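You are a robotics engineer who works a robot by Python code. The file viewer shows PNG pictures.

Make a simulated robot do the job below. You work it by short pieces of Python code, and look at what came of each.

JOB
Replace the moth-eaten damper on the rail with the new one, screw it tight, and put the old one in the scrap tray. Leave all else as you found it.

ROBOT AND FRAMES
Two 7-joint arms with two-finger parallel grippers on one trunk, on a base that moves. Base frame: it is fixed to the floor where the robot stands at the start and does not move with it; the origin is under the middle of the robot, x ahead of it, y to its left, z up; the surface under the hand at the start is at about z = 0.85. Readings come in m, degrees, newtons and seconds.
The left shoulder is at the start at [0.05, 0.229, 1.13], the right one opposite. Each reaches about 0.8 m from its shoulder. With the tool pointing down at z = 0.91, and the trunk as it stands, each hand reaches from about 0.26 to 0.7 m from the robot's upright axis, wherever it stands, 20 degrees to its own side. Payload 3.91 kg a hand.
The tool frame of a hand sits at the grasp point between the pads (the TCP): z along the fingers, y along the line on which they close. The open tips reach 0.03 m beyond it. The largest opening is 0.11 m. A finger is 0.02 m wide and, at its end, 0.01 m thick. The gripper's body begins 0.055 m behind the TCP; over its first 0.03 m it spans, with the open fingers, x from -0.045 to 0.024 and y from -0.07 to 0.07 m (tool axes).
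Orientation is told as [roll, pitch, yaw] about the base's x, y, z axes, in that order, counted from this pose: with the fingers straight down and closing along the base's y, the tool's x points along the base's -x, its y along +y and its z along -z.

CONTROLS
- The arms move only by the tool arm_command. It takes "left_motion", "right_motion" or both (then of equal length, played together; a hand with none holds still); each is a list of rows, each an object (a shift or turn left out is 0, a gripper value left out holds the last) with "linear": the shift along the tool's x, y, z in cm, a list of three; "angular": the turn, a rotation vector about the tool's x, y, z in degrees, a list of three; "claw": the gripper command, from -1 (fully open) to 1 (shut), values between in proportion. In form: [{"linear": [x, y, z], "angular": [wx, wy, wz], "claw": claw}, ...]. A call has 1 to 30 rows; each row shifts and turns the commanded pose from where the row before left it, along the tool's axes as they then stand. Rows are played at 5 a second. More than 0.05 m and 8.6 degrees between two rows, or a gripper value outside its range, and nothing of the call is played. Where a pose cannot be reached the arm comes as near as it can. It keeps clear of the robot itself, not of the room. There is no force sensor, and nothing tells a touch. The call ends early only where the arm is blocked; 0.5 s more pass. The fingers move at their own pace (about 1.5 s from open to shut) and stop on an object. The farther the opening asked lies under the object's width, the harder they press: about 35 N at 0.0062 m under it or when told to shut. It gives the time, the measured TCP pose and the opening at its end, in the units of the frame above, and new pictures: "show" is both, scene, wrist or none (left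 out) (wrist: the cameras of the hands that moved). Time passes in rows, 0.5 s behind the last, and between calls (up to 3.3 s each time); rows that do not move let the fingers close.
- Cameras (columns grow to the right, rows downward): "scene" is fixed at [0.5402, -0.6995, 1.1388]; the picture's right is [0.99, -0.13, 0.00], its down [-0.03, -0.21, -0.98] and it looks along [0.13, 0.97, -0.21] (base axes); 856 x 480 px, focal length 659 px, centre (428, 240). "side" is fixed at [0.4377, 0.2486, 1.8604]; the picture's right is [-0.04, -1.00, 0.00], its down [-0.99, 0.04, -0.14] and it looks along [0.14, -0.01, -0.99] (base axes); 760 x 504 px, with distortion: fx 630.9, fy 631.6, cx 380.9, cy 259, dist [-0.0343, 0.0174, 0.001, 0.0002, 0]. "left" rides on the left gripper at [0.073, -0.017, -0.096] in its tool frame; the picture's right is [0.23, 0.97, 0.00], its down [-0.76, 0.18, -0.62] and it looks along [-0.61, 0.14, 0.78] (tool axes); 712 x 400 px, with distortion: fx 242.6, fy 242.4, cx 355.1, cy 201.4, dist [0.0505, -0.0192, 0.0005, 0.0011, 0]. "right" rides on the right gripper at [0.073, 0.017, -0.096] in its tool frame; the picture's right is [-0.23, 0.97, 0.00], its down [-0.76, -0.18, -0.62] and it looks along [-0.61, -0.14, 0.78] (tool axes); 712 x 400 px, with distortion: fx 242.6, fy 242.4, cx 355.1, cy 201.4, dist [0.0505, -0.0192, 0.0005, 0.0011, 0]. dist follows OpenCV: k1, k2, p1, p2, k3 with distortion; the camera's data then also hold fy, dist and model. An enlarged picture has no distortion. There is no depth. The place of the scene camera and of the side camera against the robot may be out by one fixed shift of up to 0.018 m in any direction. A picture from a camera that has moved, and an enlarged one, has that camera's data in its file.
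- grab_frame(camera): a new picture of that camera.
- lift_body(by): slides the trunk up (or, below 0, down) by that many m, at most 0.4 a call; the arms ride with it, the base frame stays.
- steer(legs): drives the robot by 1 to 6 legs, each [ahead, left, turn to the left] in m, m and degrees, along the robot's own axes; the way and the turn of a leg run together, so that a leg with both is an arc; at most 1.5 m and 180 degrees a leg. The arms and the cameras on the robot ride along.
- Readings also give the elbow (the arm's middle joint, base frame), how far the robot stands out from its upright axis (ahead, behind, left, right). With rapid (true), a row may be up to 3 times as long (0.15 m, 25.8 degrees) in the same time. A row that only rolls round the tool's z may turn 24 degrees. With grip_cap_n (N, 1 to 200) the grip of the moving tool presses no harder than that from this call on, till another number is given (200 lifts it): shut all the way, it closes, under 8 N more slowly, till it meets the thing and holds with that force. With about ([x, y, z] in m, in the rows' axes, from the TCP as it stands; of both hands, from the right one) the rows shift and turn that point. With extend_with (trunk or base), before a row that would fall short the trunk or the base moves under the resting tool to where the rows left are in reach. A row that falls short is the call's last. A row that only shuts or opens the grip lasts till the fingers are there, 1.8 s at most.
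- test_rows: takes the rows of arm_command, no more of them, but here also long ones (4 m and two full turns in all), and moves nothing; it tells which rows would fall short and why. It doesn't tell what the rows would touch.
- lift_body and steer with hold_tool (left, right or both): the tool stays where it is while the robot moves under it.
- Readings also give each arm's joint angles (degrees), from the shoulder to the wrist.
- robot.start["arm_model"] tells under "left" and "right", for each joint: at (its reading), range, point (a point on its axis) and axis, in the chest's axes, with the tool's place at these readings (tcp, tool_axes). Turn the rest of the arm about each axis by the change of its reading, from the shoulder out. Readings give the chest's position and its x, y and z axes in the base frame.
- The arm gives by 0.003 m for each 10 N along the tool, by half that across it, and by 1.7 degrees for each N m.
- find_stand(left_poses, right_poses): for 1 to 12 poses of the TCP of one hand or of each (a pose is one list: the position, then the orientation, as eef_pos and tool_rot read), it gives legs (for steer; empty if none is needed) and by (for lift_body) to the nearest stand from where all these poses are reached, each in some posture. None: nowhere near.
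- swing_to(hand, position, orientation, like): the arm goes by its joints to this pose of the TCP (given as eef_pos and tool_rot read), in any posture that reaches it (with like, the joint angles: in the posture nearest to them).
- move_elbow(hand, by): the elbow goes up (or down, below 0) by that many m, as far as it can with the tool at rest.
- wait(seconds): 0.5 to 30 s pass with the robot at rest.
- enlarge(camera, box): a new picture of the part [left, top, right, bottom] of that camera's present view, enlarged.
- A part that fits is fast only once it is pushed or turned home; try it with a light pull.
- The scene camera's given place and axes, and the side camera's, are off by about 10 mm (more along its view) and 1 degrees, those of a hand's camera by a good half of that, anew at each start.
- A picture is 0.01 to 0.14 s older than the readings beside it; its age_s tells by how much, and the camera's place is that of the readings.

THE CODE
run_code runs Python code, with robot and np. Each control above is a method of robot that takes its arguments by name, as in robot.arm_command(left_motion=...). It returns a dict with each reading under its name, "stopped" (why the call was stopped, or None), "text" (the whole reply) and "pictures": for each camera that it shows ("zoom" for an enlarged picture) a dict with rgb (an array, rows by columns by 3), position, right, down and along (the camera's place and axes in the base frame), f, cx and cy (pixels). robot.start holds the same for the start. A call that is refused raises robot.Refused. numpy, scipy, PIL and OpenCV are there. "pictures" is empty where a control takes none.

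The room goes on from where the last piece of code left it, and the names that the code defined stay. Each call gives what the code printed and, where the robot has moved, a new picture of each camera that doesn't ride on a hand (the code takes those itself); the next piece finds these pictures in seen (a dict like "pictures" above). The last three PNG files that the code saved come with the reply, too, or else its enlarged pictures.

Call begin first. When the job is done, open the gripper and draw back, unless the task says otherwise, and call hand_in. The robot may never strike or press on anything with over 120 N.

Request:
begin()

```text
The code runs in /workdir/runs/start0.
clock: 0.0
left_eef_pos: [0.4072, 0.4212, 1.1218]
left_tool_rot: [0.0, 0.0, 0.1]
left_opening: 0.1099
left_joint angles: [-14.2, 124.8, 19.6, 94.0, 123.6, -89.8, 14.5]
left_elbow: [0.1136, 0.4784, 1.3028]
right_eef_pos: [0.3516, -0.0054, 1.0967]
right_tool_rot: [0.0, 0.0, -0.1]
right_opening: 0.1102
right_joint angles: [106.2, 16.6, -77.8, 104.1, -70.4, 101.9, -88.7]
right_elbow: [0.3384, -0.3005, 1.2159]
trunk travel left (down, up): [-0.35, 0.153]
robot x, y, heading: [-0.0026, 0.0021, 0.0]
stands out: [0.453, 0.295, 0.549, 0.355]
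chest position: [0.0005, 0.001, 1.1299]
chest axes: [[1.0, 0.0, 0.0], [0.0, 1.0, 0.0], [0.0, 0.0, 1.0]]
at 0 s; pictures: scene, side
```

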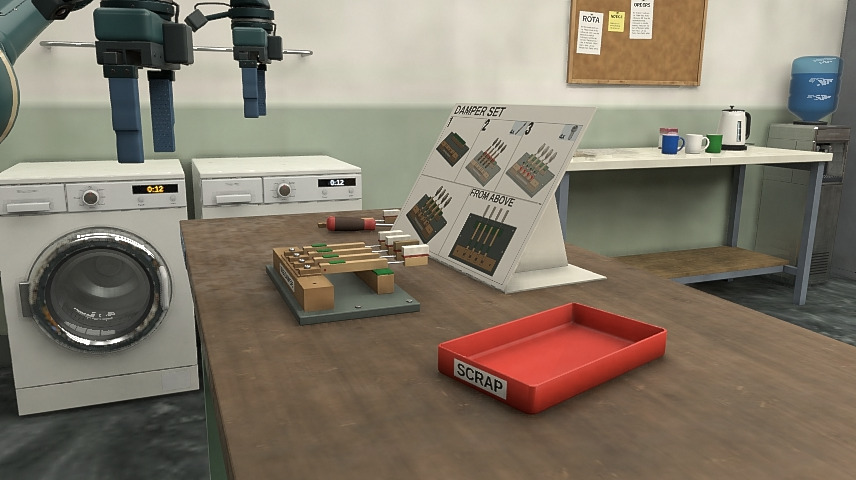

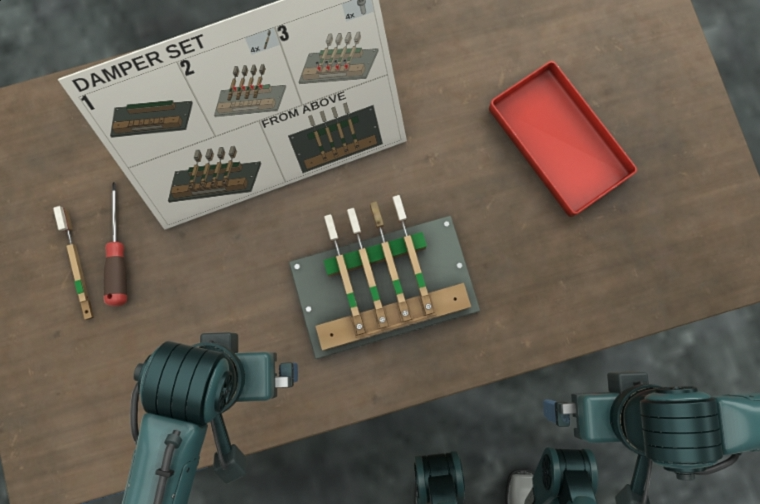

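```python
print(robot.start.keys())
print(robot.start['text'])
print(robot.start['arm_model'])
from PIL import Image
def save(p,name): Image.fromarray(p['rgb']).save(name)
r=robot.enlarge(camera='side',box=[280,180,490,370]); save(r['pictures']['zoom'],'a.png'); print({k:v for k,v in r['pictures']['zoom'].items() if k!='rgb'}, r['pictures']['zoom']['rgb'].shape)
r=robot.enlarge(camera='side',box=[20,170,180,330]); save(r['pictures']['zoom'],'b.png')
r=robot.enlarge(camera='side',box=[50,0,420,240]); save(r['pictures']['zoom'],'c.png')
```

```text
dict_keys(['stopped', 'text', 'clock', 'left_eef_pos', 'left_tool_rot', 'left_opening', 'left_joint angles', 'left_elbow', 'right_eef_pos', 'right_tool_rot', 'right_opening', 'right_joint angles', 'right_elbow', 'trunk travel left (down, up)', 'robot x, y, heading', 'stands out', 'chest position', 'chest axes', 'pictures', 'arm_model'])
clock: 0.0
left_eef_pos: [0.4072, 0.4212, 1.1218]
left_tool_rot: [0.0, 0.0, 0.1]
left_opening: 0.1099
left_joint angles: [-14.2, 124.8, 19.6, 94.0, 123.6, -89.8, 14.5]
left_elbow: [0.1136, 0.4784, 1.3028]
right_eef_pos: [0.3516, -0.0054, 1.0967]
right_tool_rot: [0.0, 0.0, -0.1]
right_opening: 0.1102
right_joint angles: [106.2, 16.6, -77.8, 104.1, -70.4, 101.9, -88.7]
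right_elbow: [0.3384, -0.3005, 1.2159]
trunk travel left (down, up): [-0.35, 0.153]
robot x, y, heading: [-0.0026, 0.0021, 0.0]
stands out: [0.453, 0.295, 0.549, 0.355]
chest position: [0.0005, 0.001, 1.1299]
chest axes: [[1.0, 0.0, 0.0], [0.0, 1.0, 0.0], [0.0, 0.0, 1.0]]
{'left': {'at': [-14.22, 124.77, 19.63, 94.01, 123.64, -89.84, 14.46], 'range': [[-66.0, 170.0], [-23.0, 147.0], [-147.0, 147.0], [2.0, 144.0], [-164.0, 164.0], [-115.0, 115.0], [-172.0, 172.0]], 'point': [[0.05, 0.1646, 0.0], [0.05, 0.229, 0.0], [0.063, 0.3054, 0.0514], [0.113, 0.4798, 0.1721], [0.2102, 0.4721, 0.1829], [0.4078, 0.4214, 0.1824], [0.4078, 0.4214, 0.1274]], 'axis': [[0.0, -1.0, 0.0], [0.9694, 0.0, -0.2456], [-0.1401, -0.8215, -0.5528], [0.1357, 0.5371, -0.8326], [-0.9686, 0.2486, 0.0025], [-0.2486, -0.9686, 0.0001], [-0.0003, 0.0002, 1.0]], 'slides': [False, False, False, False, False, False, False], 'tcp': [0.4078, 0.4213, -0.0076], 'tool_axes': [[-1.0, -0.0012, -0.0003], [-0.0012, 1.0, -0.0002], [0.0003, -0.0002, -1.0]]}, 'right': {'at': [106.18, 16.61, -77.84, 104.1, -70.44, 101.9, -88.72], 'range': [[-66.0, 170.0], [-23.0, 147.0], [-147.0, 147.0], [2.0, 144.0], [-164.0, 164.0], [-115.0, 115.0], [-172.0, 172.0]], 'point': [[0.05, -0.1646, 0.0], [0.05, -0.229, 0.0], [0.1356, -0.2556, 0.0248], [0.3395, -0.2989, 0.0884], [0.3564, -0.2059, 0.1148], [0.3521, -0.0064, 0.1569], [0.3521, -0.0064, 0.1019]], 'axis': [[0.0, -1.0, 0.0], [0.2786, 0.0, -0.9604], [0.9204, -0.2858, 0.267], [-0.3302, -0.2019, 0.9221], [-0.0209, 0.9782, 0.2067], [-0.9998, -0.0214, 0.0005], [-0.0005, 0.0006, -1.0]], 'slides': [False, False, False, False, False, False, False], 'tcp': [0.352, -0.0063, -0.0331], 'tool_axes': [[-1.0, 0.0009, 0.0005], [0.0009, 1.0, 0.0006], [-0.0005, 0.0006, -1.0]]}}
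{'position': array([0.4377, 0.2486, 1.8604]), 'right': array([-0.042 , -0.9991,  0.    ]), 'down': array([-0.9891,  0.0416, -0.1416]), 'along': array([ 0.1414, -0.006 , -0.9899]), 'f': 1675.0, 'cx': 369.0, 'cy': 209.8, 'age_s': 0.07} (505, 760, 3)
at 0 s; pictures: a.png, b.png, c.png
```

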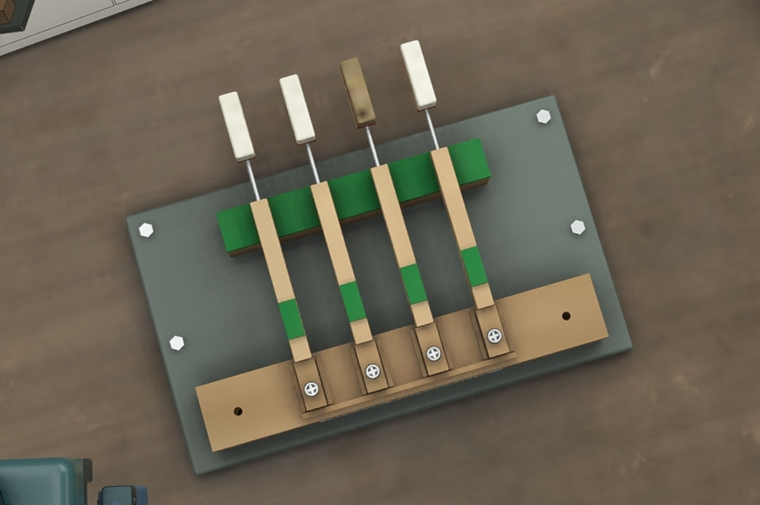

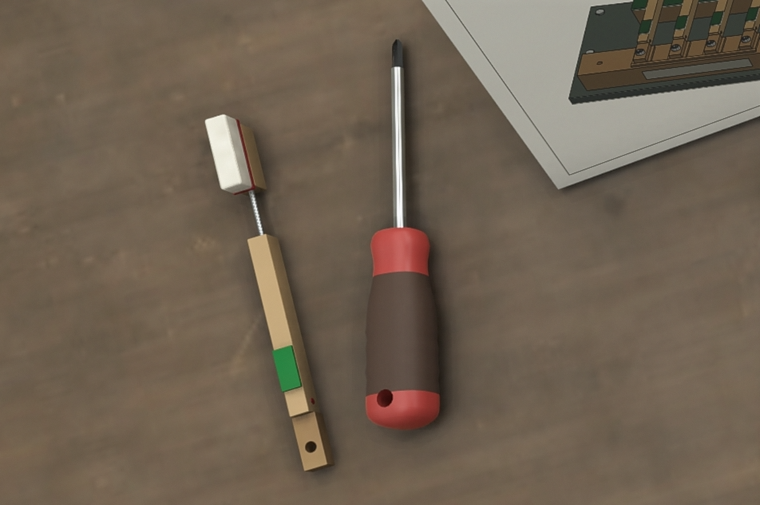

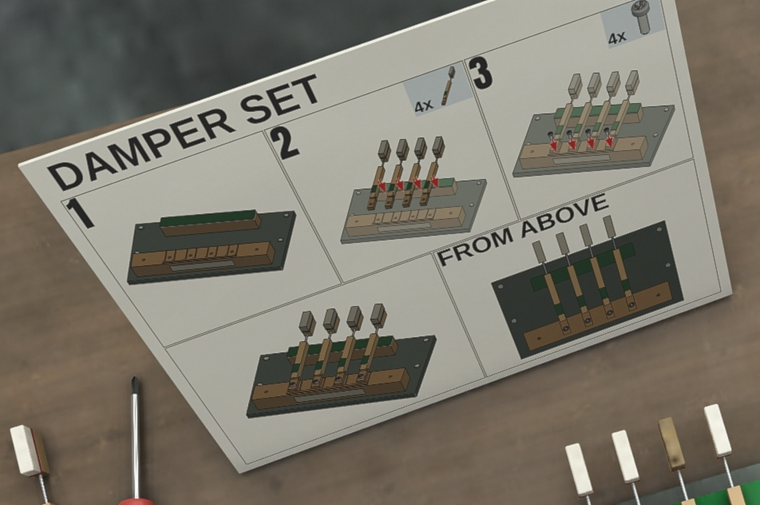

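```python
r=robot.enlarge(camera='scene',box=[255,200,445,335]); save(r['pictures']['zoom'],'a.png'); 
r=robot.enlarge(camera='scene',box=[265,230,365,300]); save(r['pictures']['zoom'],'b.png')
r=robot.enlarge(camera='side',box=[340,280,450,350]); save(r['pictures']['zoom'],'c.png')
for k,p in robot.start['pictures'].items(): print(k,{a:b for a,b in p.items() if a!='rgb'})
```

```text
scene {'position': array([ 0.5402, -0.6995,  1.1388]), 'right': array([ 0.9913, -0.1318,  0.    ]), 'down': array([-0.0274, -0.2063, -0.9781]), 'along': array([ 0.1289,  0.9696, -0.2081]), 'f': 659.4, 'cx': 428.0, 'cy': 240.0, 'age_s': 0.077}
right {'position': array([0.2797, 0.0111, 1.192 ]), 'right': array([2.277e-01, 9.738e-01, 3.000e-04]), 'down': array([ 0.7617, -0.1784,  0.6229]), 'along': array([ 0.6066, -0.1416, -0.7822]), 'f': 242.6, 'cx': 355.1, 'cy': 201.4, 'fy': 242.4, 'dist': array([ 0.0505, -0.0192,  0.0005,  0.0011,  0.    ]), 'model': 'radial', 'age_s': 0.024}
left {'position': array([0.3348, 0.4052, 1.2171]), 'right': array([-2.291e-01,  9.734e-01,  4.000e-04]), 'down': array([0.761 , 0.1789, 0.6235]), 'along': array([ 0.6069,  0.1431, -0.7818]), 'f': 242.6, 'cx': 355.1, 'cy': 201.4, 'fy': 242.4, 'dist': array([ 0.0505, -0.0192,  0.0005,  0.0011,  0.    ]), 'model': 'radial', 'age_s': 0.044}
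side {'position': array([0.4377, 0.2486, 1.8604]), 'right': array([-0.042 , -0.9991,  0.    ]), 'down': array([-0.9891,  0.0416, -0.1416]), 'along': array([ 0.1414, -0.006 , -0.9899]), 'f': 630.9, 'cx': 380.9, 'cy': 259.0, 'fy': 631.6, 'dist': array([-0.0343,  0.0174,  0.001 ,  0.0002,  0.    ]), 'model': 'radial', 'age_s': 0.07}
at 0 s; pictures: a.png, b.png, c.png
```

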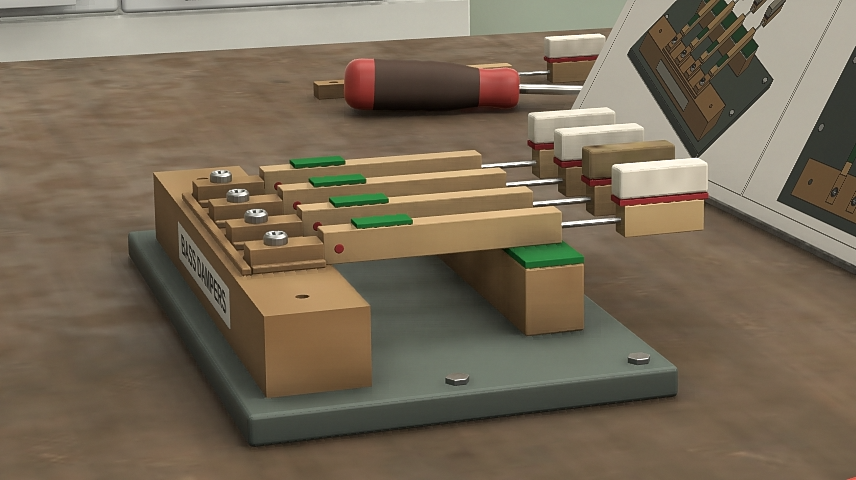

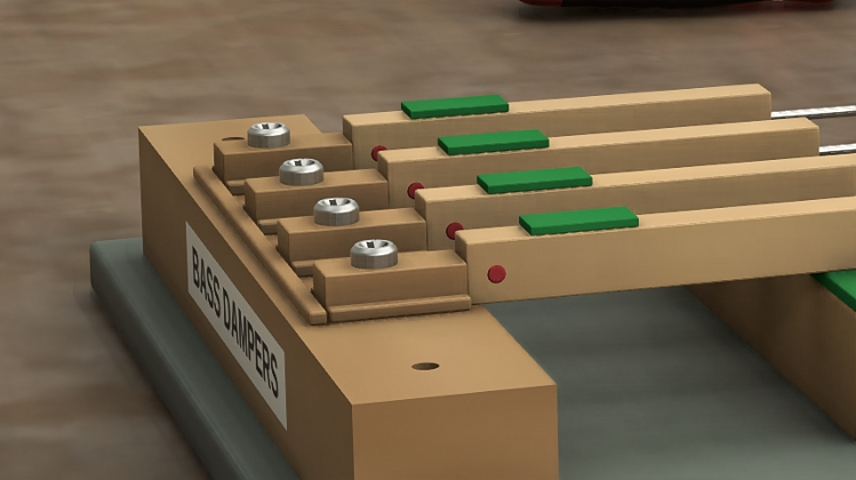

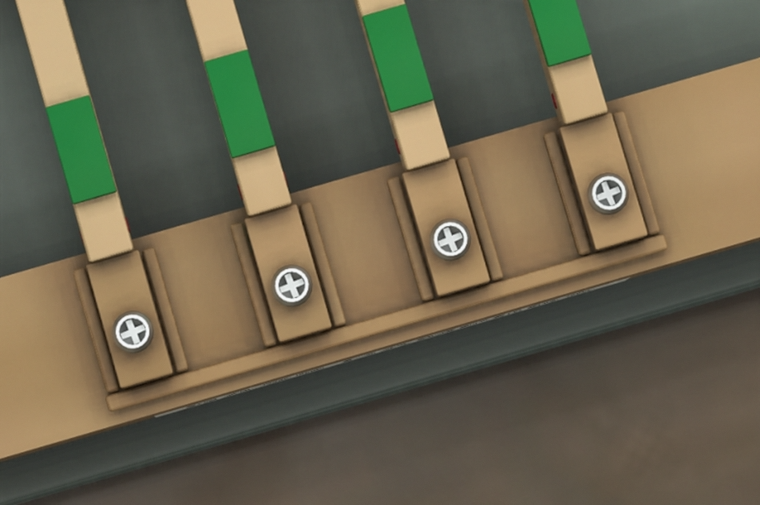

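```python
import cv2, json
from scipy.spatial.transform import Rotation as Rot
np.set_printoptions(precision=4,suppress=True,linewidth=160)
R0=np.diag([-1.,1,-1])
def rpy2R(rpy): return Rot.from_euler('xyz',rpy,degrees=True).as_matrix()@R0
def R2rpy(R): return Rot.from_matrix(R@R0.T).as_euler('xyz',degrees=True)
def camK(p):
    return np.array([[p['f'],0,p['cx']],[0,p.get('fy',p['f']),p['cy']],[0,0,1.]]), np.array(p.get('dist',np.zeros(5)),float)
def camR(p):
    M=np.array([p['right'],p['down'],p['along']],float).T
    u,s,vt=np.linalg.svd(M); return u@vt
def ray(p,uv):
    K,d=camK(p); n=cv2.undistortPoints(np.array([[uv]],float),K,d)[0,0]
    v=camR(p)@np.array([n[0],n[1],1]); return np.array(p['position'],float),v/np.linalg.norm(v)
def onz(p,uv,z):
    o,v=ray(p,uv); return o+v*(z-o[2])/v[2]
def tri(rays):
    A=np.zeros((3,3));b=np.zeros(3)
    for o,v in rays:
        M=np.eye(3)-np.outer(v,v);A+=M;b+=M@o
    x=np.linalg.solve(A,b)
    return x,[np.linalg.norm(np.cross(x-o,v)) for o,v in rays]
def proj(p,X):
    K,d=camK(p); Xc=(np.atleast_2d(X)-p['position'])@camR(p)
    return cv2.projectPoints(Xc,np.zeros(3),np.zeros(3),K,d)[0][:,0]
S=robot.start['pictures']
zs=robot.enlarge(camera='side',box=[340,280,450,350])['pictures']['zoom']
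zc=robot.enlarge(camera='scene',box=[265,230,365,300])['pictures']['zoom']
for a,b in [((133,331),(268,128)),((292,285),(301,165)),((451,239),(336,204)),((609,192),(374,246))]:
    print(tri([ray(zs,a),ray(zc,b)]))
zb=robot.enlarge(camera='side',box=[20,170,180,330])['pictures']['zoom']
for n,uv,z in [('tip',(397,40),.865),('hfront',(400,230),.865),('hend',(403,428),.865),('hl',(365,350),.865),('hr',(440,350),.865),('dhole',(311,447),.858),('dhead',(217,116),.88)]:
    print(n,onz(zb,uv,z))
for uv in [(553,62),(490,105),(573,214),(636,170)]: print('tray',onz(S['side'],uv,.88))
for uv in [(58,78),(165,229),(407,141)]: print('card',onz(S['side'],uv,.85))
for uv in [(0,505),(250,447),(760,300)]: print('edge',onz(S['side'],uv,.85))
save(S['left'],'a.png');save(S['right'],'b.png')
```

```text
(array([0.4688, 0.2789, 0.9216]), [np.float64(0.0037629471931824427), np.float64(0.0037629471931825854)])
(array([0.4775, 0.2444, 0.921 ]), [np.float64(0.0034056090167636135), np.float64(0.0034056090167635354)])
(array([0.4863, 0.2099, 0.9207]), [np.float64(0.0030846971245696), np.float64(0.0030846971245697156)])
(array([0.4952, 0.1754, 0.9202]), [np.float64(0.0028518424379870852), np.float64(0.0028518424379869976)])
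tip [0.7247 0.6731 0.865 ]
hfront [0.6245 0.6698 0.865 ]
hend [0.5229 0.6664 0.865 ]
hl [0.5634 0.6864 0.865 ]
hr [0.5618 0.6484 0.865 ]
dhole [0.5158 0.7159 0.858 ]
dhead [0.6845 0.7575 0.88  ]
tray [ 0.8944 -0.0554  0.88  ]
tray [0.8238 0.0541 0.88  ]
tray [ 0.6372 -0.0657  0.88  ]
tray [ 0.7053 -0.1742  0.88  ]
card [0.9169 0.7799 0.85  ]
card [0.6465 0.5933 0.85  ]
card [0.7783 0.1908 0.85  ]
edge [0.2227 0.8491 0.85  ]
edge [0.2956 0.4586 0.85  ]
edge [ 0.4897 -0.3679  0.85  ]
at 0 s; pictures: a.png, b.png
```

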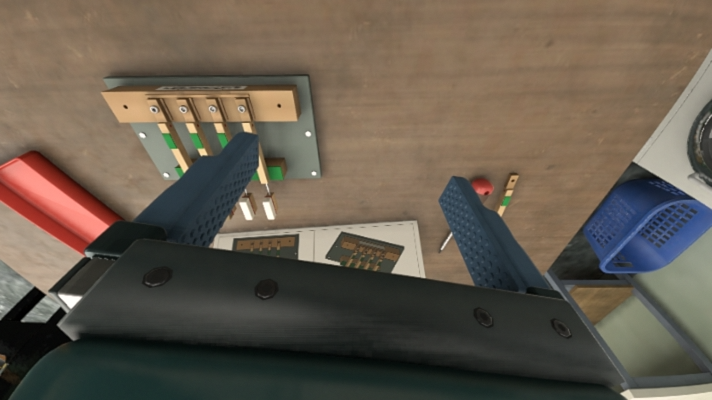

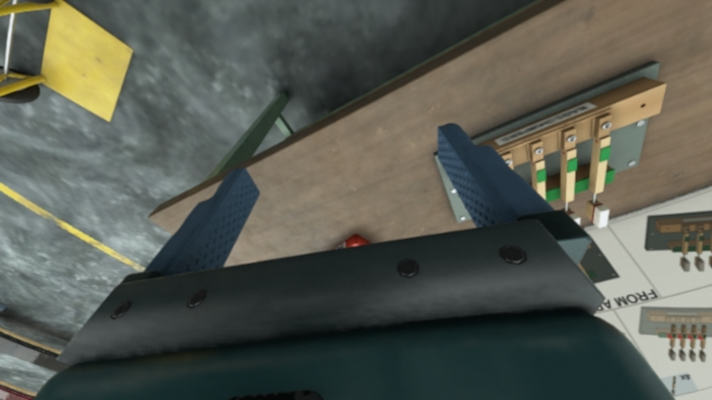

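```python
import time
last=dict(robot.start)
def upd(r):
    global last
    for k,v in r.items():
        if k not in('pictures',): last[k]=v
    return r
def pose(h,r=None):
    r=r or last
    return np.array(r[h+'_eef_pos'],float), rpy2R(r[h+'_tool_rot'])
def brief(r=None):
    r=r or last
    print('t',r['clock'],'stopped',r['stopped'],'base',r['robot x, y, heading'],'chest',r['chest position'])
    for h in('left','right'): print(' ',h,r[h+'_eef_pos'],r[h+'_tool_rot'],'open',r[h+'_opening'],'q',r[h+'_joint angles'])
def mkrows(p0,Ra,p1,Rb,step=0.03,astep=7.5,claw=None,n=None):
    rv=Rot.from_matrix(Ra.T@Rb).as_rotvec()
    if n is None: n=max(1,int(np.ceil(max(np.linalg.norm(p1-p0)/step,np.degrees(np.linalg.norm(rv))/astep)-1e-9)))
    rows=[];R=Ra.copy()
    for i in range(n):
        row={'linear':(R.T@(p1-p0)/n*100).tolist(),'angular':np.degrees(rv/n).tolist()}
        if claw is not None: row['claw']=claw
        rows.append(row); R=R@Rot.from_rotvec(rv/n).as_matrix()
    return rows
print(robot.find_stand(left_poses=[[0.59,0.669,0.88,0,0,1.5],[0.58,0.732,0.88,0,0,14]])['text'])
print(robot.find_stand(left_poses=[[0.59,0.669,0.88,0,0,1.5],[0.58,0.732,0.88,0,0,14],[0.486,0.21,0.93,0,0,14]],right_poses=[[0.486,0.21,1.09,0,0,14]])['text'])
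print(robot.find_stand(left_poses=[[0.75,-0.05,0.9,0,0,14]])['text'])
r=robot.wait(seconds=0.5); print(r['text'])
```

```text
legs: [[0.15, 0.225, 0.0]]
by: 0.0
legs: [[0.15, 0.15, 0.0], [0.0, 0.0, -15.0]]
by: 0.0
legs: [[0.225, -0.15, 0.0]]
by: 0.0
clock: 0.5
left_eef_pos: [0.4073, 0.4212, 1.1219]
left_tool_rot: [0.0, 0.0, 0.1]
left_opening: 0.1099
left_joint angles: [-14.2, 124.8, 19.6, 94.0, 123.6, -89.8, 14.5]
left_elbow: [0.1136, 0.4784, 1.3028]
right_eef_pos: [0.3516, -0.0054, 1.0968]
right_tool_rot: [0.0, 0.0, -0.1]
right_opening: 0.1102
right_joint angles: [106.2, 16.6, -77.8, 104.1, -70.4, 101.9, -88.7]
right_elbow: [0.3387, -0.2988, 1.2166]
trunk travel left (down, up): [-0.35, 0.153]
robot x, y, heading: [-0.0026, 0.0021, 0.0]
stands out: [0.453, 0.295, 0.549, 0.355]
chest position: [0.0005, 0.001, 1.1299]
chest axes: [[1.0, 0.0, 0.0], [0.0, 1.0, 0.0], [0.0, 0.0, 1.0]]
at 1 s; pictures: scene, side
```

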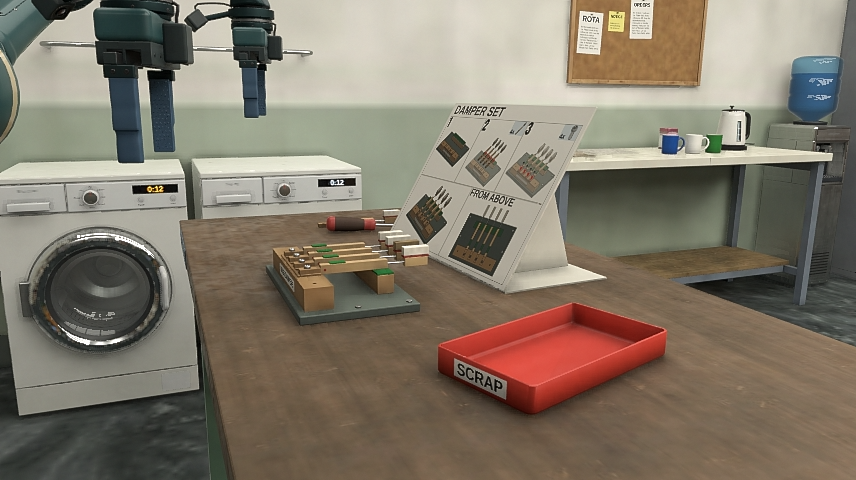

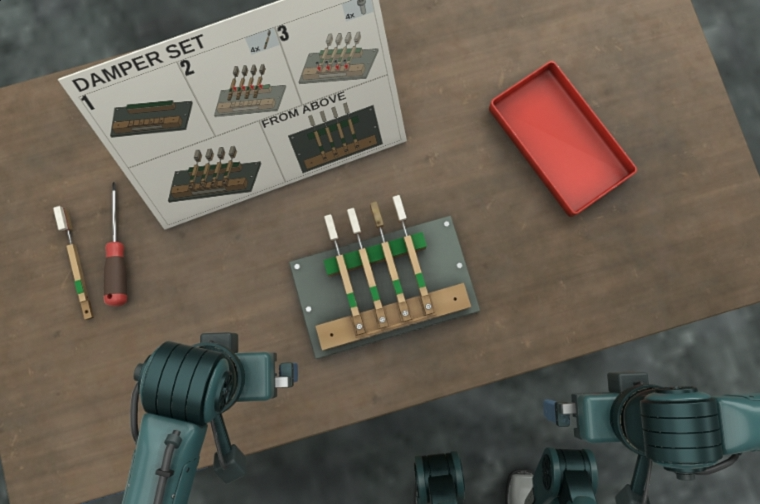

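```python
cmd={h:pose(h) for h in('left','right')}
def sync(*hs):
    for h in (hs or('left','right')): cmd[h]=pose(h)
def apply_rows(p,R,rows,about=None):
    p=p.copy();R=R.copy()
    for row in rows:
        dR=Rot.from_rotvec(np.radians(row.get('angular',[0,0,0]))).as_matrix()
        p=p+R@np.array(row.get('linear',[0,0,0]))/100; R=R@dR
    return p,R
def play(h,rows,**kw):
    for i in range(0,len(rows),30):
        ch=rows[i:i+30]
        r=upd(robot.arm_command(**{h+'_motion':ch},**kw))
        if r['stopped']:
            print('STOPPED',r['stopped']); sync(h); return r
        cmd[h]=apply_rows(*cmd[h],ch)
    return r
def err(h):
    p,R=pose(h); return (p-cmd[h][0])*1000, np.degrees(Rot.from_matrix(R@cmd[h][1].T).as_rotvec())
def go(h,p=None,rpy=None,R=None,d=None,step=0.03,astep=7.5,claw=None,n=None,quiet=False,**kw):
    p0,Ra=cmd[h]
    p1=p0.copy() if p is None else np.array(p,float)
    if d is not None: p1=p1+np.array(d,float)
    Rb=R if R is not None else (Ra if rpy is None else rpy2R(rpy))
    r=play(h,mkrows(p0,Ra,p1,Rb,step,astep,claw,n),**kw)
    if not quiet: print(h,'at',r[h+'_eef_pos'],r[h+'_tool_rot'],'err',*[np.round(e,1) for e in err(h)],'open',r[h+'_opening'],'q',r[h+'_joint angles'])
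    return r
def test(h,p,rpy=None,R=None):
    p0,Ra=cmd[h]; Rb=R if R is not None else (Ra if rpy is None else rpy2R(rpy))
    rows=mkrows(p0,Ra,np.array(p,float),Rb,0.045,8)
    return robot.test_rows(**{h+'_motion':rows[:30]})['text']
def grab(c): return robot.grab_frame(camera=c)['pictures'][c]
def zoom(c,box): return robot.enlarge(camera=c,box=[float(b) for b in box])['pictures']['zoom']
print(test('right',[0.33,-0.05,1.10],[0,35,0]))
r=go('right',[0.33,-0.05,1.10],[0,35,0]); print(r['text'])
save(grab('right'),'a.png')
```

```text
every row is in reach
right at [0.331, -0.0496, 1.1007] [-0.1, 35.2, -0.2] err [1.  0.4 0.7] [-0.1  0.2 -0.1] open 0.1102 q [105.3, 22.1, -86.6, 93.5, -40.1, 106.5, -99.4]
clock: 2.0
left_eef_pos: [0.4074, 0.4214, 1.1218]
left_tool_rot: [0.0, 0.0, 0.1]
left_opening: 0.1099
left_joint angles: [-14.2, 124.8, 19.6, 94.0, 123.7, -89.9, 14.5]
left_elbow: [0.1136, 0.4784, 1.3028]
right_eef_pos: [0.331, -0.0496, 1.1007]
right_tool_rot: [-0.1, 35.2, -0.2]
right_opening: 0.1102
right_joint angles: [105.3, 22.1, -86.6, 93.5, -40.1, 106.5, -99.4]
right_elbow: [0.3329, -0.3289, 1.2082]
right joints allow a turn about the tool's z of: [320.0, -80.0]
trunk travel left (down, up): [-0.35, 0.153]
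robot x, y, heading: [-0.0026, 0.0021, 0.0]
stands out: [0.491, 0.295, 0.549, 0.385]
chest position: [0.0006, 0.0011, 1.1297]
chest axes: [[1.0, 0.0, -0.0001], [0.0, 1.0, -0.0002], [0.0001, 0.0002, 1.0]]
at 2 s; pictures: scene, side, a.png
```

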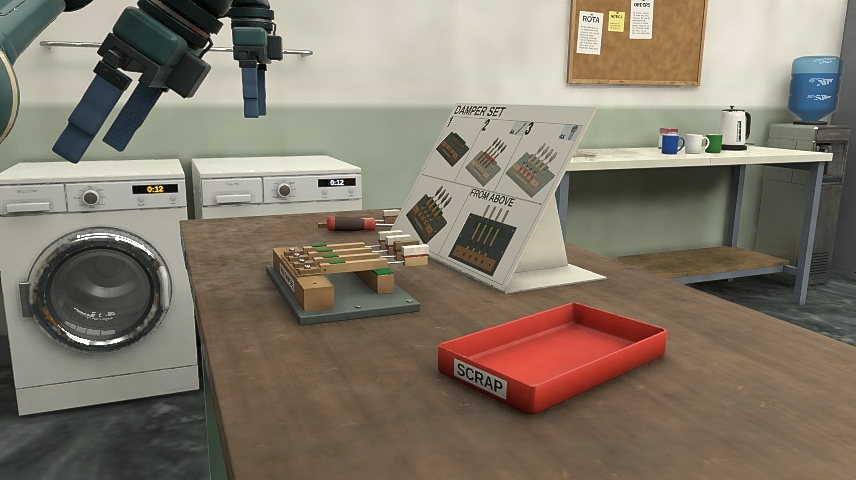

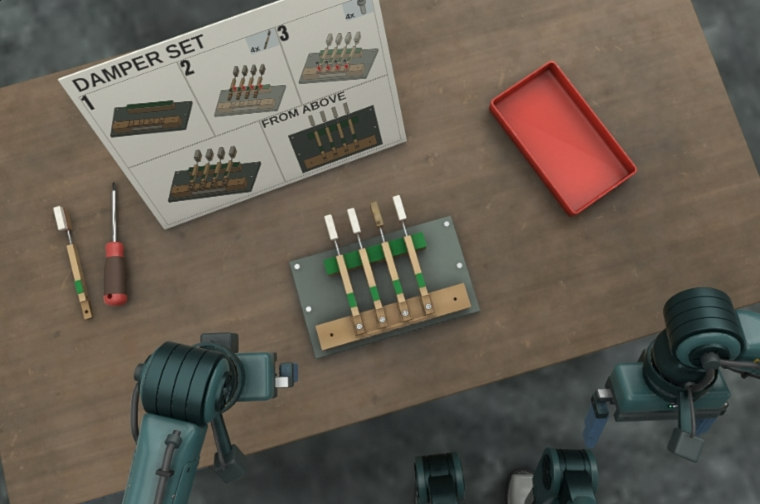

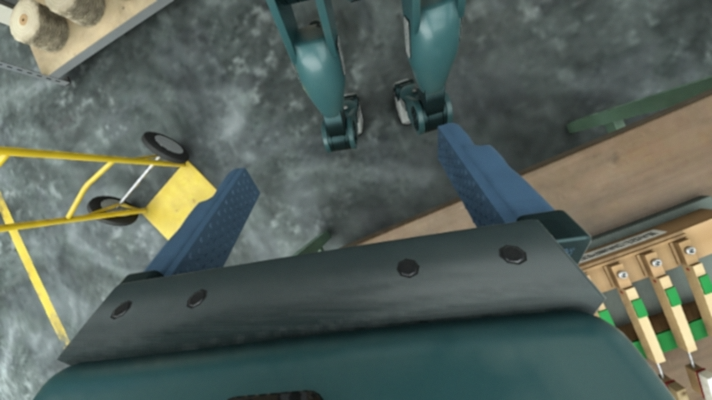

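```python
p=grab('right'); print('legs',onz(p,(570,128),0),onz(p,(328,233),0))
go('right',[0.35,-0.10,1.10],[0,0,0])
r=upd(robot.steer(legs=[[0.03,0.27,0]])); sync(); print(r['text'])
save(grab('left'),'a.png');save(grab('right'),'b.png')
```

```text
legs [0.2392 0.7773 0.    ] [ 0.5211 -0.3817  0.    ]
right at [0.349, -0.1005, 1.1012] [0.0, 0.0, -0.1] err [-1.  -0.5  1.2] [ 0.   0.  -0.1] open 0.1102 q [114.1, 35.1, -85.0, 114.3, -64.0, 98.5, -98.0]
clock: 6.5
left_eef_pos: [0.4383, 0.6851, 1.1224]
left_tool_rot: [0.0, 0.0, 0.1]
left_opening: 0.1099
left_joint angles: [-14.2, 124.8, 19.7, 93.9, 123.7, -90.0, 14.4]
left_elbow: [0.1411, 0.7433, 1.3005]
right_eef_pos: [0.38, 0.1643, 1.1011]
right_tool_rot: [-0.1, 0.1, -0.1]
right_opening: 0.1102
right_joint angles: [114.1, 35.0, -85.1, 114.2, -63.9, 98.6, -98.0]
right_elbow: [0.3211, -0.1264, 1.2385]
trunk travel left (down, up): [-0.349, 0.154]
robot x, y, heading: [0.0278, 0.266, -0.1]
stands out: [0.453, 0.295, 0.549, 0.45]
chest position: [0.0297, 0.2633, 1.1289]
chest axes: [[1.0, 0.0, 0.0], [0.0, 1.0, -0.0002], [0.0, 0.0002, 1.0]]
at 7 s; pictures: scene, side, a.png, b.png
```

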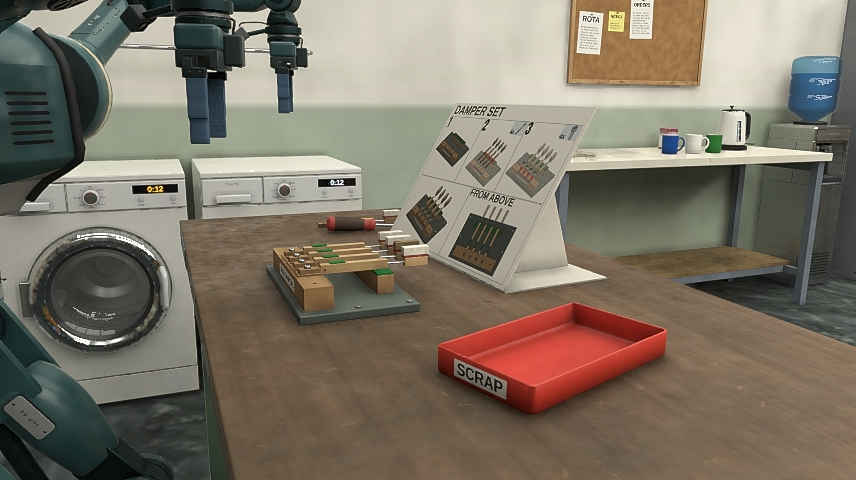

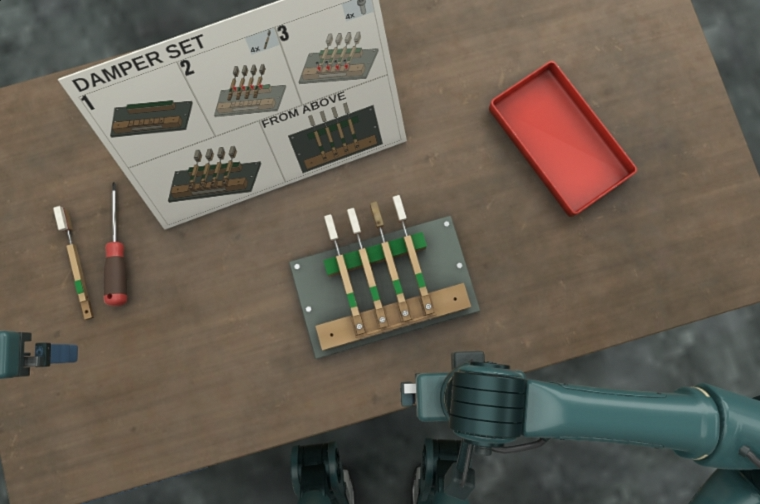

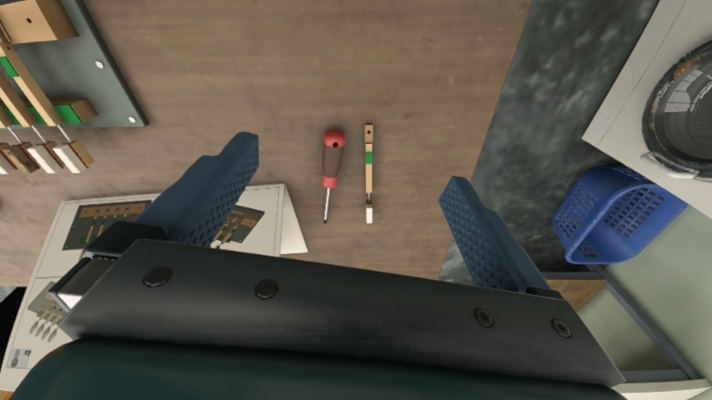

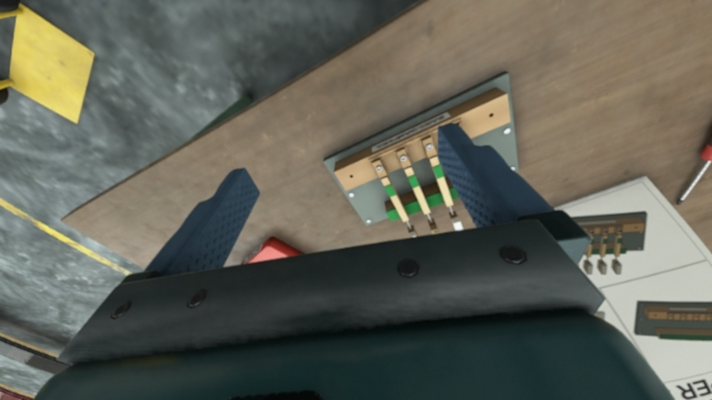

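```python
za=zoom('side',[280,180,490,370])
F={}
for n,uv,z in [('H1',(238,411),.905),('H2',(566,316),.905),('B1',(146,230),.872),('B2',(177,343),.872),('B3',(544,117),.872),('B4',(578,227),.872),('G1',(291,319),.923),('G2',(352,301),.923),('G3',(413,284),.923),('G4',(474,266),.923),('S1',(311,389),.92),('S2',(372,371),.92),('S3',(433,354),.92),('S4',(494,336),.92)]:
    F[n]=onz(za,uv,z); print(n,F[n])
print(test('right',[0.50,0.21,1.01],[0,0,14]))
go('right',[0.50,0.21,1.01],[0,0,14])
p=grab('right'); im=p['rgb'].copy()
for n,X in F.items():
    u=proj(p,X)[0]; cv2.circle(im,tuple(int(round(a)) for a in u),2,(255,0,0),-1)
Image.fromarray(cv2.resize(im,None,fx=2,fy=2)).save('a.png')
u=proj(p,F['S3'])[0]; z=zoom('right',[u[0]-59,u[1]-33,u[0]+59,u[1]+33]); save(z,'b.png'); print({k:v for k,v in z.items() if k!='rgb'}); print({k:v for k,v in p.items() if k!='rgb'})
```

```text
H1 [0.4623 0.3218 0.905 ]
H2 [0.5083 0.133  0.905 ]
B1 [0.5724 0.3757 0.872 ]
B2 [0.5044 0.359  0.872 ]
B3 [0.6308 0.1352 0.872 ]
B4 [0.5634 0.1188 0.872 ]
G1 [0.5117 0.2892 0.923 ]
G2 [0.5204 0.2546 0.923 ]
G3 [0.5285 0.22   0.923 ]
G4 [0.5372 0.1853 0.923 ]
S1 [0.4724 0.2795 0.92  ]
S2 [0.481  0.2451 0.92  ]
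S3 [0.489  0.2105 0.92  ]
S4 [0.4976 0.1759 0.92  ]
every row is in reach
right at [0.5, 0.2099, 1.0108] [0.1, 0.2, 14.3] err [-0.  -0.1  0.8] [0.  0.2 0.3] open 0.1102 q [101.5, 21.6, -92.4, 89.6, -79.2, 92.2, -126.4]
{'position': array([0.4261, 0.2091, 1.1064]), 'right': array([-0.0175,  0.9998, -0.0016]), 'down': array([0.784 , 0.0148, 0.6206]), 'along': array([ 0.6206,  0.0096, -0.7841]), 'f': 1470.5, 'cx': 350.8, 'cy': 723.8, 'age_s': 0.029}
{'position': array([0.4261, 0.2091, 1.1064]), 'right': array([-0.0175,  0.9998, -0.0016]), 'down': array([0.784 , 0.0148, 0.6206]), 'along': array([ 0.6206,  0.0096, -0.7841]), 'f': 242.6, 'cx': 355.1, 'cy': 201.4, 'fy': 242.4, 'dist': array([ 0.0505, -0.0192,  0.0005,  0.0011,  0.    ]), 'model': 'radial', 'age_s': 0.029}
at 8 s; pictures: scene, side, a.png, b.png
```

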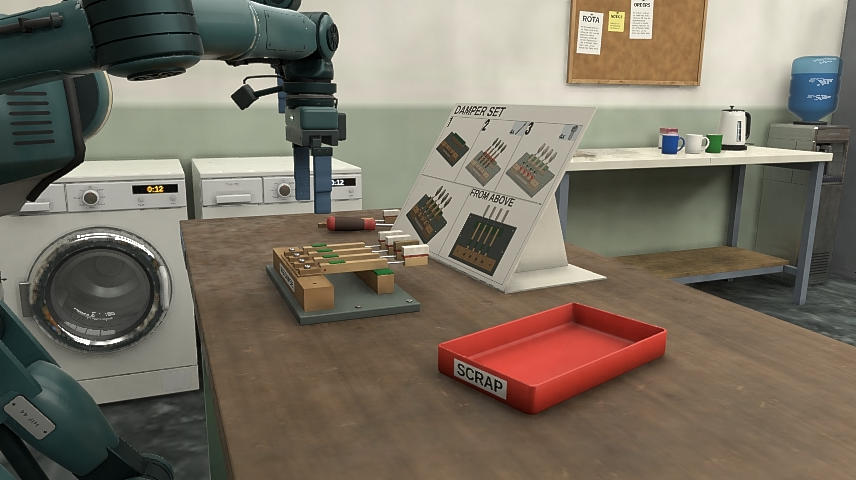

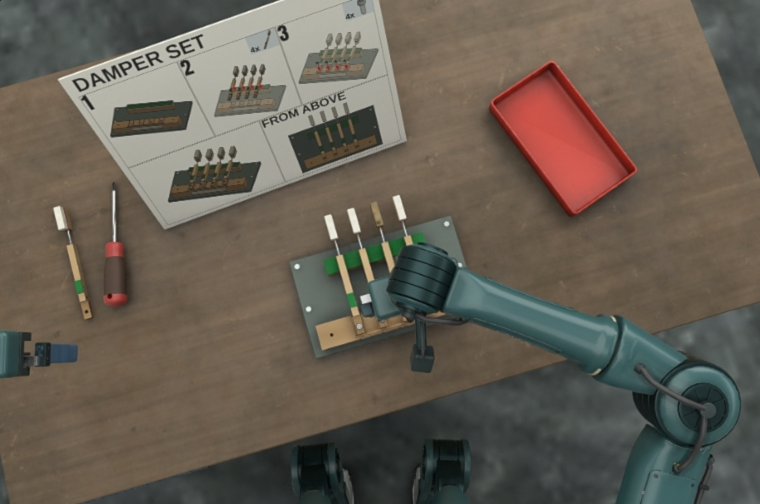

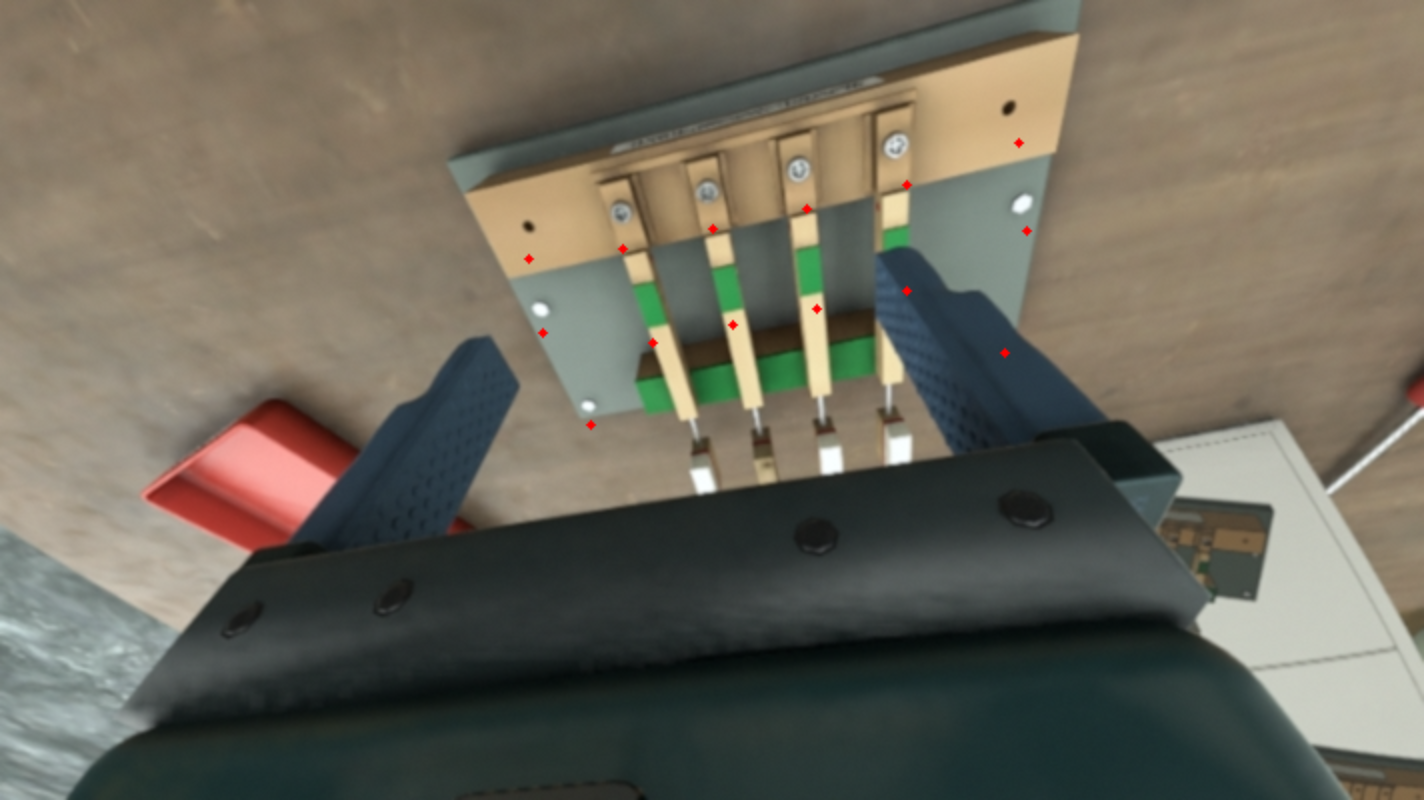

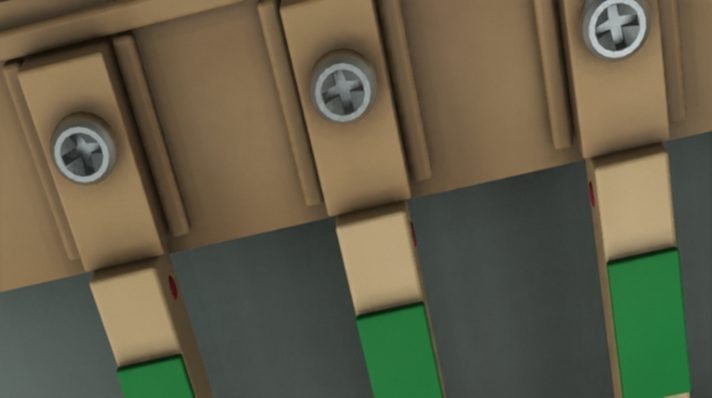

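```python
def camT(p,h,r=None):
    pp,R=pose(h,r); return R.T@(np.array(p['position'])-pp), R.T@camR(p)
NOM={}
NOM['right']=camT(robot.start['pictures']['right'],'right',robot.start)
NOM['left']=camT(robot.start['pictures']['left'],'left',robot.start)
print(NOM, camT(p,'right'))
HE={h:np.zeros(6) for h in('left','right','side','scene')}
def fix(p,c):
    """corrected camera: HE = shift and rotvec in camera axes"""
    q=dict(p); Rc=camR(p); e=HE[c]
    q['position']=np.array(p['position'])+Rc@e[:3]
    Rn=Rc@Rot.from_rotvec(e[3:]).as_matrix()
    q['right'],q['down'],q['along']=Rn.T
    q['raw']={k:v for k,v in p.items() if k!='rgb'}
    return q
SIZE={'left':(712,400),'right':(712,400),'side':(760,504),'scene':(856,480)}
def G(c): return fix(grab(c),c)
def Z(c,X,mag=6,full=None):
    full=full or G(c); u=proj(full,X)[0]; W,H=SIZE[c]; w,hh=W/mag/2,H/mag/2
    if not(0<=u[0]<W and 0<=u[1]<H) or (np.array(X)-full['position'])@full['along']<0.01: return None
    cx=min(max(u[0],w),W-w); cy=min(max(u[1],hh),H-hh)
    return fix(zoom(c,[cx-w,cy-hh,cx+w,cy+hh]),c)
def ortho(p,C,half=0.02,res=0.0001,ex=(0,-1,0),ey=(-1,0,0)):
    hx,hy=(half,half) if np.isscalar(half) else half
    nx=int(round(2*hx/res));ny=int(round(2*hy/res)); ex=np.array(ex,float);ey=np.array(ey,float)
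    a=(np.arange(nx)-(nx-1)/2)*res;b=(np.arange(ny)-(ny-1)/2)*res
    X=np.array(C)[None,None]+a[None,:,None]*ex+b[:,None,None]*ey
    Xc=(X-p['position'])@camR(p); K,d=camK(p)
    x=Xc[...,0]/Xc[...,2];y=Xc[...,1]/Xc[...,2];r2=x*x+y*y
    k=1+d[0]*r2+d[1]*r2**2
    xd=x*k+2*d[2]*x*y+d[3]*(r2+2*x*x); yd=y*k+d[2]*(r2+2*y*y)+2*d[3]*x*y
    im=cv2.remap(p['rgb'],(K[0,0]*xd+K[0,2]-0.5).astype('f'),(K[1,1]*yd+K[1,2]-0.5).astype('f'),cv2.INTER_CUBIC,borderValue=(255,0,255))
    return im,(lambda u,v: np.array(C)+(u-(nx-1)/2)*res*ex+(v-(ny-1)/2)*res*ey)
def detect(p,n,X):
    im,back=ortho(p,X,0.02); f=im.astype(float); g=f.mean(2)
    if n[0]=='H':
        m=g<0.5*np.median(g); lo,hi=12,32
    elif n[0]=='G':
        m=(f[...,1]>1.45*f[...,0])&(f[...,1]>1.25*f[...,2])&(f[...,1]>35); lo,hi=190,300
    elif n[0]=='B':
        m=(f.min(2)>0.5*(np.median(g)+np.percentile(f.min(2),99))); lo,hi=40,95
    N,lab,st,ce=cv2.connectedComponentsWithStats(m.astype('uint8'))
    best=None
    for i in range(1,N):
        a=st[i,4]*0.01
        if st[i,0]==0 or st[i,1]==0 or st[i,0]+st[i,2]==400 or st[i,1]+st[i,3]==400: continue
        if lo<a<hi:
            dd=np.hypot(*(ce[i]-199.5))
            if best is None or dd<best[0]: best=(dd,ce[i],a)
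    if best is None: return None,im,None
    cv2.drawMarker(im,tuple(int(round(x)) for x in best[1]),(255,0,0),cv2.MARKER_CROSS,30,2)
    return back(*best[1]),im,best[2]
for n in F: F[n]=F[n]+np.array([-0.015,-0.004,-0.0])
def sheet(ims,name,cols=5,size=200):
    ims=[cv2.resize(i,(size,int(size*i.shape[0]/i.shape[1])),interpolation=cv2.INTER_AREA) for i in ims]
    hh=max(i.shape[0] for i in ims); rows=(len(ims)+cols-1)//cols
    out=np.zeros((rows*hh,cols*size,3),'uint8')
    for k,i in enumerate(ims): out[k//cols*hh:k//cols*hh+i.shape[0],k%cols*size:k%cols*size+size]=i
    Image.fromarray(out).save(name)
OBS=[]
def collect(c,store=True):
    full=G(c); ims=[];out={}
    for n in F:
        if n[0]=='S': continue
        z=Z(c,F[n],5,full)
        if z is None: continue
        X,im,a=detect(z,n,F[n]); cv2.putText(im,n+(' %.0f'%a if a else ''),(5,40),0,1.4,(255,255,0),3); ims.append(im)
        if X is not None:
            v=camR(z).T@(X-z['position']); v/=np.linalg.norm(v); out[n]=(v,a,X)
    if store: OBS.append(dict(c=c,pos=np.array(full['raw']['position']),R=camR(full['raw']),obs=out,tool=pose(c) if c in('left','right') else None))
    return out,ims
t=time.time(); o,ims=collect('right'); print(time.time()-t); sheet(ims,'a.png')
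for n in o: print(n,o[n][1],o[n][2]-F[n])
```

```text
{'right': (array([ 0.0719,  0.0164, -0.0953]), array([[-0.226 , -0.762 , -0.6069],
       [ 0.9741, -0.177 , -0.1405],
       [-0.0003, -0.6229,  0.7823]])), 'left': (array([ 0.0724, -0.0159, -0.0953]), array([[ 0.2274, -0.7614, -0.6071],
       [ 0.9738,  0.1776,  0.1421],
       [-0.0004, -0.6235,  0.7818]]))} (array([ 0.0721,  0.0176, -0.0953]), array([[-0.23  , -0.7612, -0.6064],
       [ 0.9732, -0.1783, -0.1453],
       [ 0.0025, -0.6236,  0.7817]]))
16.917689323425293
H1 16.61 [ 0.0043 -0.004   0.    ]
H2 16.56 [0.0019 0.0068 0.    ]
B2 46.230000000000004 [ 0.0035 -0.0027  0.    ]
B3 47.12 [-0.0004  0.0055  0.    ]
B4 46.75 [0.0017 0.0058 0.    ]
at 8 s; pictures: a.png
```

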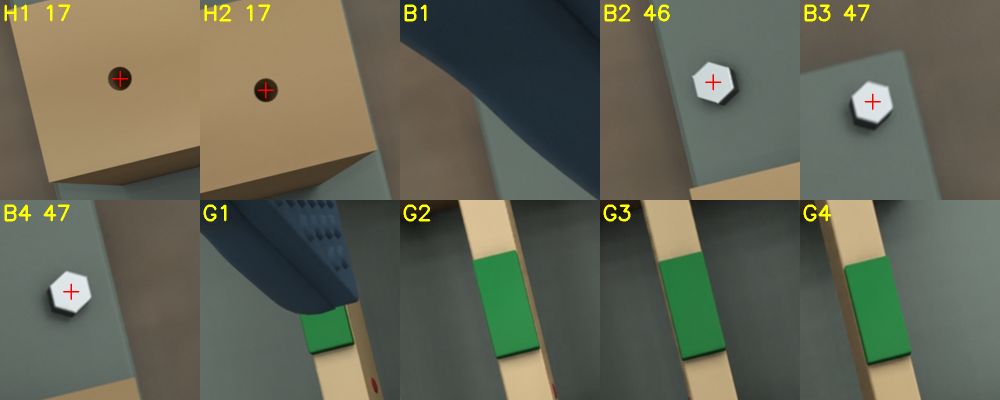

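```python
r=robot.grab_frame(camera='right'); print(r.keys()); print(r['text'])
for i in range(4):
    upd(robot.wait(seconds=0.5)); p=grab('right'); t,Rr=camT(p,'right')
    print(last['right_eef_pos'],last['right_tool_rot'],last['right_joint angles'],last['chest position'],p['position'],t,np.degrees(Rot.from_matrix(NOM['right'][1].T@Rr).as_rotvec()))
```

```text
dict_keys(['stopped', 'text', 'taken', 'pictures'])
taken
[0.5, 0.2099, 1.0104] [-0.1, 0.1, 14.2] [101.4, 21.7, -92.4, 89.7, -79.3, 92.0, -126.2] [0.0297, 0.2634, 1.1288] [0.4259 0.2092 1.1059] [ 0.0722  0.0173 -0.0954] [-0.0026 -0.1078  0.2154]
[0.4999, 0.2099, 1.0105] [-0.1, 0.1, 14.2] [101.5, 21.7, -92.4, 89.7, -79.3, 92.0, -126.2] [0.0297, 0.2634, 1.1288] [0.4259 0.2091 1.106 ] [ 0.0721  0.0172 -0.0954] [-0.0025 -0.1142  0.2227]
[0.5, 0.2098, 1.0105] [-0.1, 0.1, 14.2] [101.5, 21.7, -92.4, 89.7, -79.3, 92.0, -126.2] [0.0297, 0.2634, 1.1288] [0.4259 0.2091 1.106 ] [ 0.0722  0.0173 -0.0954] [-0.0025 -0.1188  0.2278]
[0.4999, 0.2099, 1.0105] [-0.1, 0.1, 14.2] [101.5, 21.7, -92.4, 89.7, -79.3, 92.0, -126.2] [0.0297, 0.2634, 1.1288] [0.4259 0.2091 1.106 ] [ 0.0721  0.0172 -0.0954] [-0.0007 -0.117   0.2228]
at 10 s; pictures: scene, side
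```

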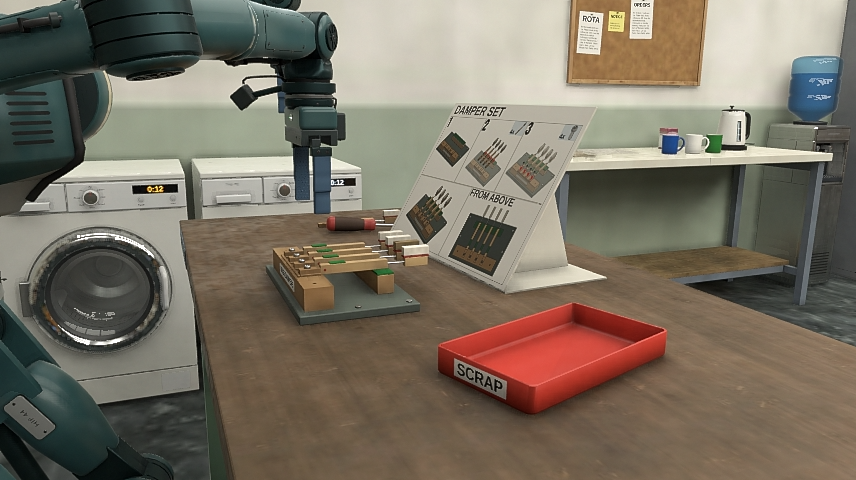

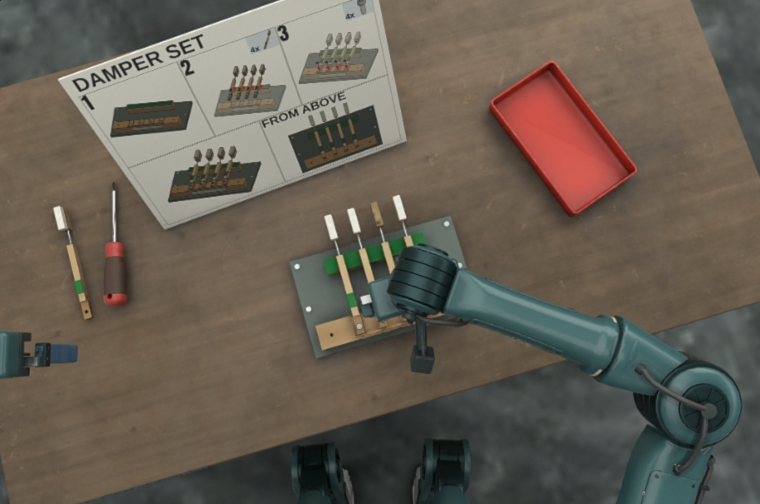

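```python
def detect(p,n,X):
    im,back=ortho(p,X,0.02); f=im.astype(float); g=f.mean(2)
    if n[0]=='H':
        m=g<0.5*np.median(g); lo,hi=12,26
    elif n[0]=='G':
        m=(f[...,1]>1.45*f[...,0])&(f[...,1]>1.25*f[...,2])&(f[...,1]>35)
        if m.sum()>100: m&=f[...,1]>0.75*np.median(f[...,1][m])
        lo,hi=140,230
    elif n[0]=='B':
        m=(f.min(2)>0.5*(np.median(g)+np.percentile(f.min(2),99))); lo,hi=38,65
    N,lab,st,ce=cv2.connectedComponentsWithStats(m.astype('uint8'))
    best=None
    for i in range(1,N):
        a=st[i,4]*0.01
        if st[i,0]==0 or st[i,1]==0 or st[i,0]+st[i,2]==400 or st[i,1]+st[i,3]==400: continue
        if lo<a<hi:
            dd=np.hypot(*(ce[i]-199.5))
            if best is None or dd<best[0]: best=(dd,ce[i],a)
    if best is None: return None,im,None
    cv2.drawMarker(im,tuple(int(round(x)) for x in best[1]),(255,0,0),cv2.MARKER_CROSS,30,2)
    return back(*best[1]),im,best[2]
for n in F: F[n]=F[n]+np.array([0.002,0.001,-0.008])
def settle(t=0.6): return upd(robot.wait(seconds=t))
OBS=[];allims=[]
o,ims=collect('right'); allims+=ims
for P,rpy in [([0.51,0.23,1.02],[0,0,50]),([0.50,0.21,1.03],[0,0,-40]),([0.49,0.20,1.01],[0,0,-100])]:
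    go('right',P,rpy); settle(); o,ims=collect('right'); allims+=ims
sheet(allims,'a.png',10,130)
```

```text
right at [0.5083, 0.2316, 1.0191] [-0.2, 0.1, 50.2] err [-1.7  1.6 -0.9] [-0.2 -0.1  0.2] open 0.1102 q [100.4, 17.4, -89.6, 84.4, -80.7, 94.5, -162.8]
right at [0.4991, 0.2099, 1.0302] [0.0, 0.0, -40.2] err [-0.9 -0.1  0.2] [-0.   0.  -0.2] open 0.1102 q [105.8, 21.4, -94.6, 88.8, -75.3, 91.5, -72.8]
right at [0.4888, 0.2006, 1.0118] [0.1, 0.1, -100.1] err [-1.2  0.6  1.8] [ 0.1 -0.1 -0.1] open 0.1102 q [108.0, 23.6, -100.4, 93.5, -73.7, 86.2, -12.0]
at 18 s; pictures: scene, side, a.png
```

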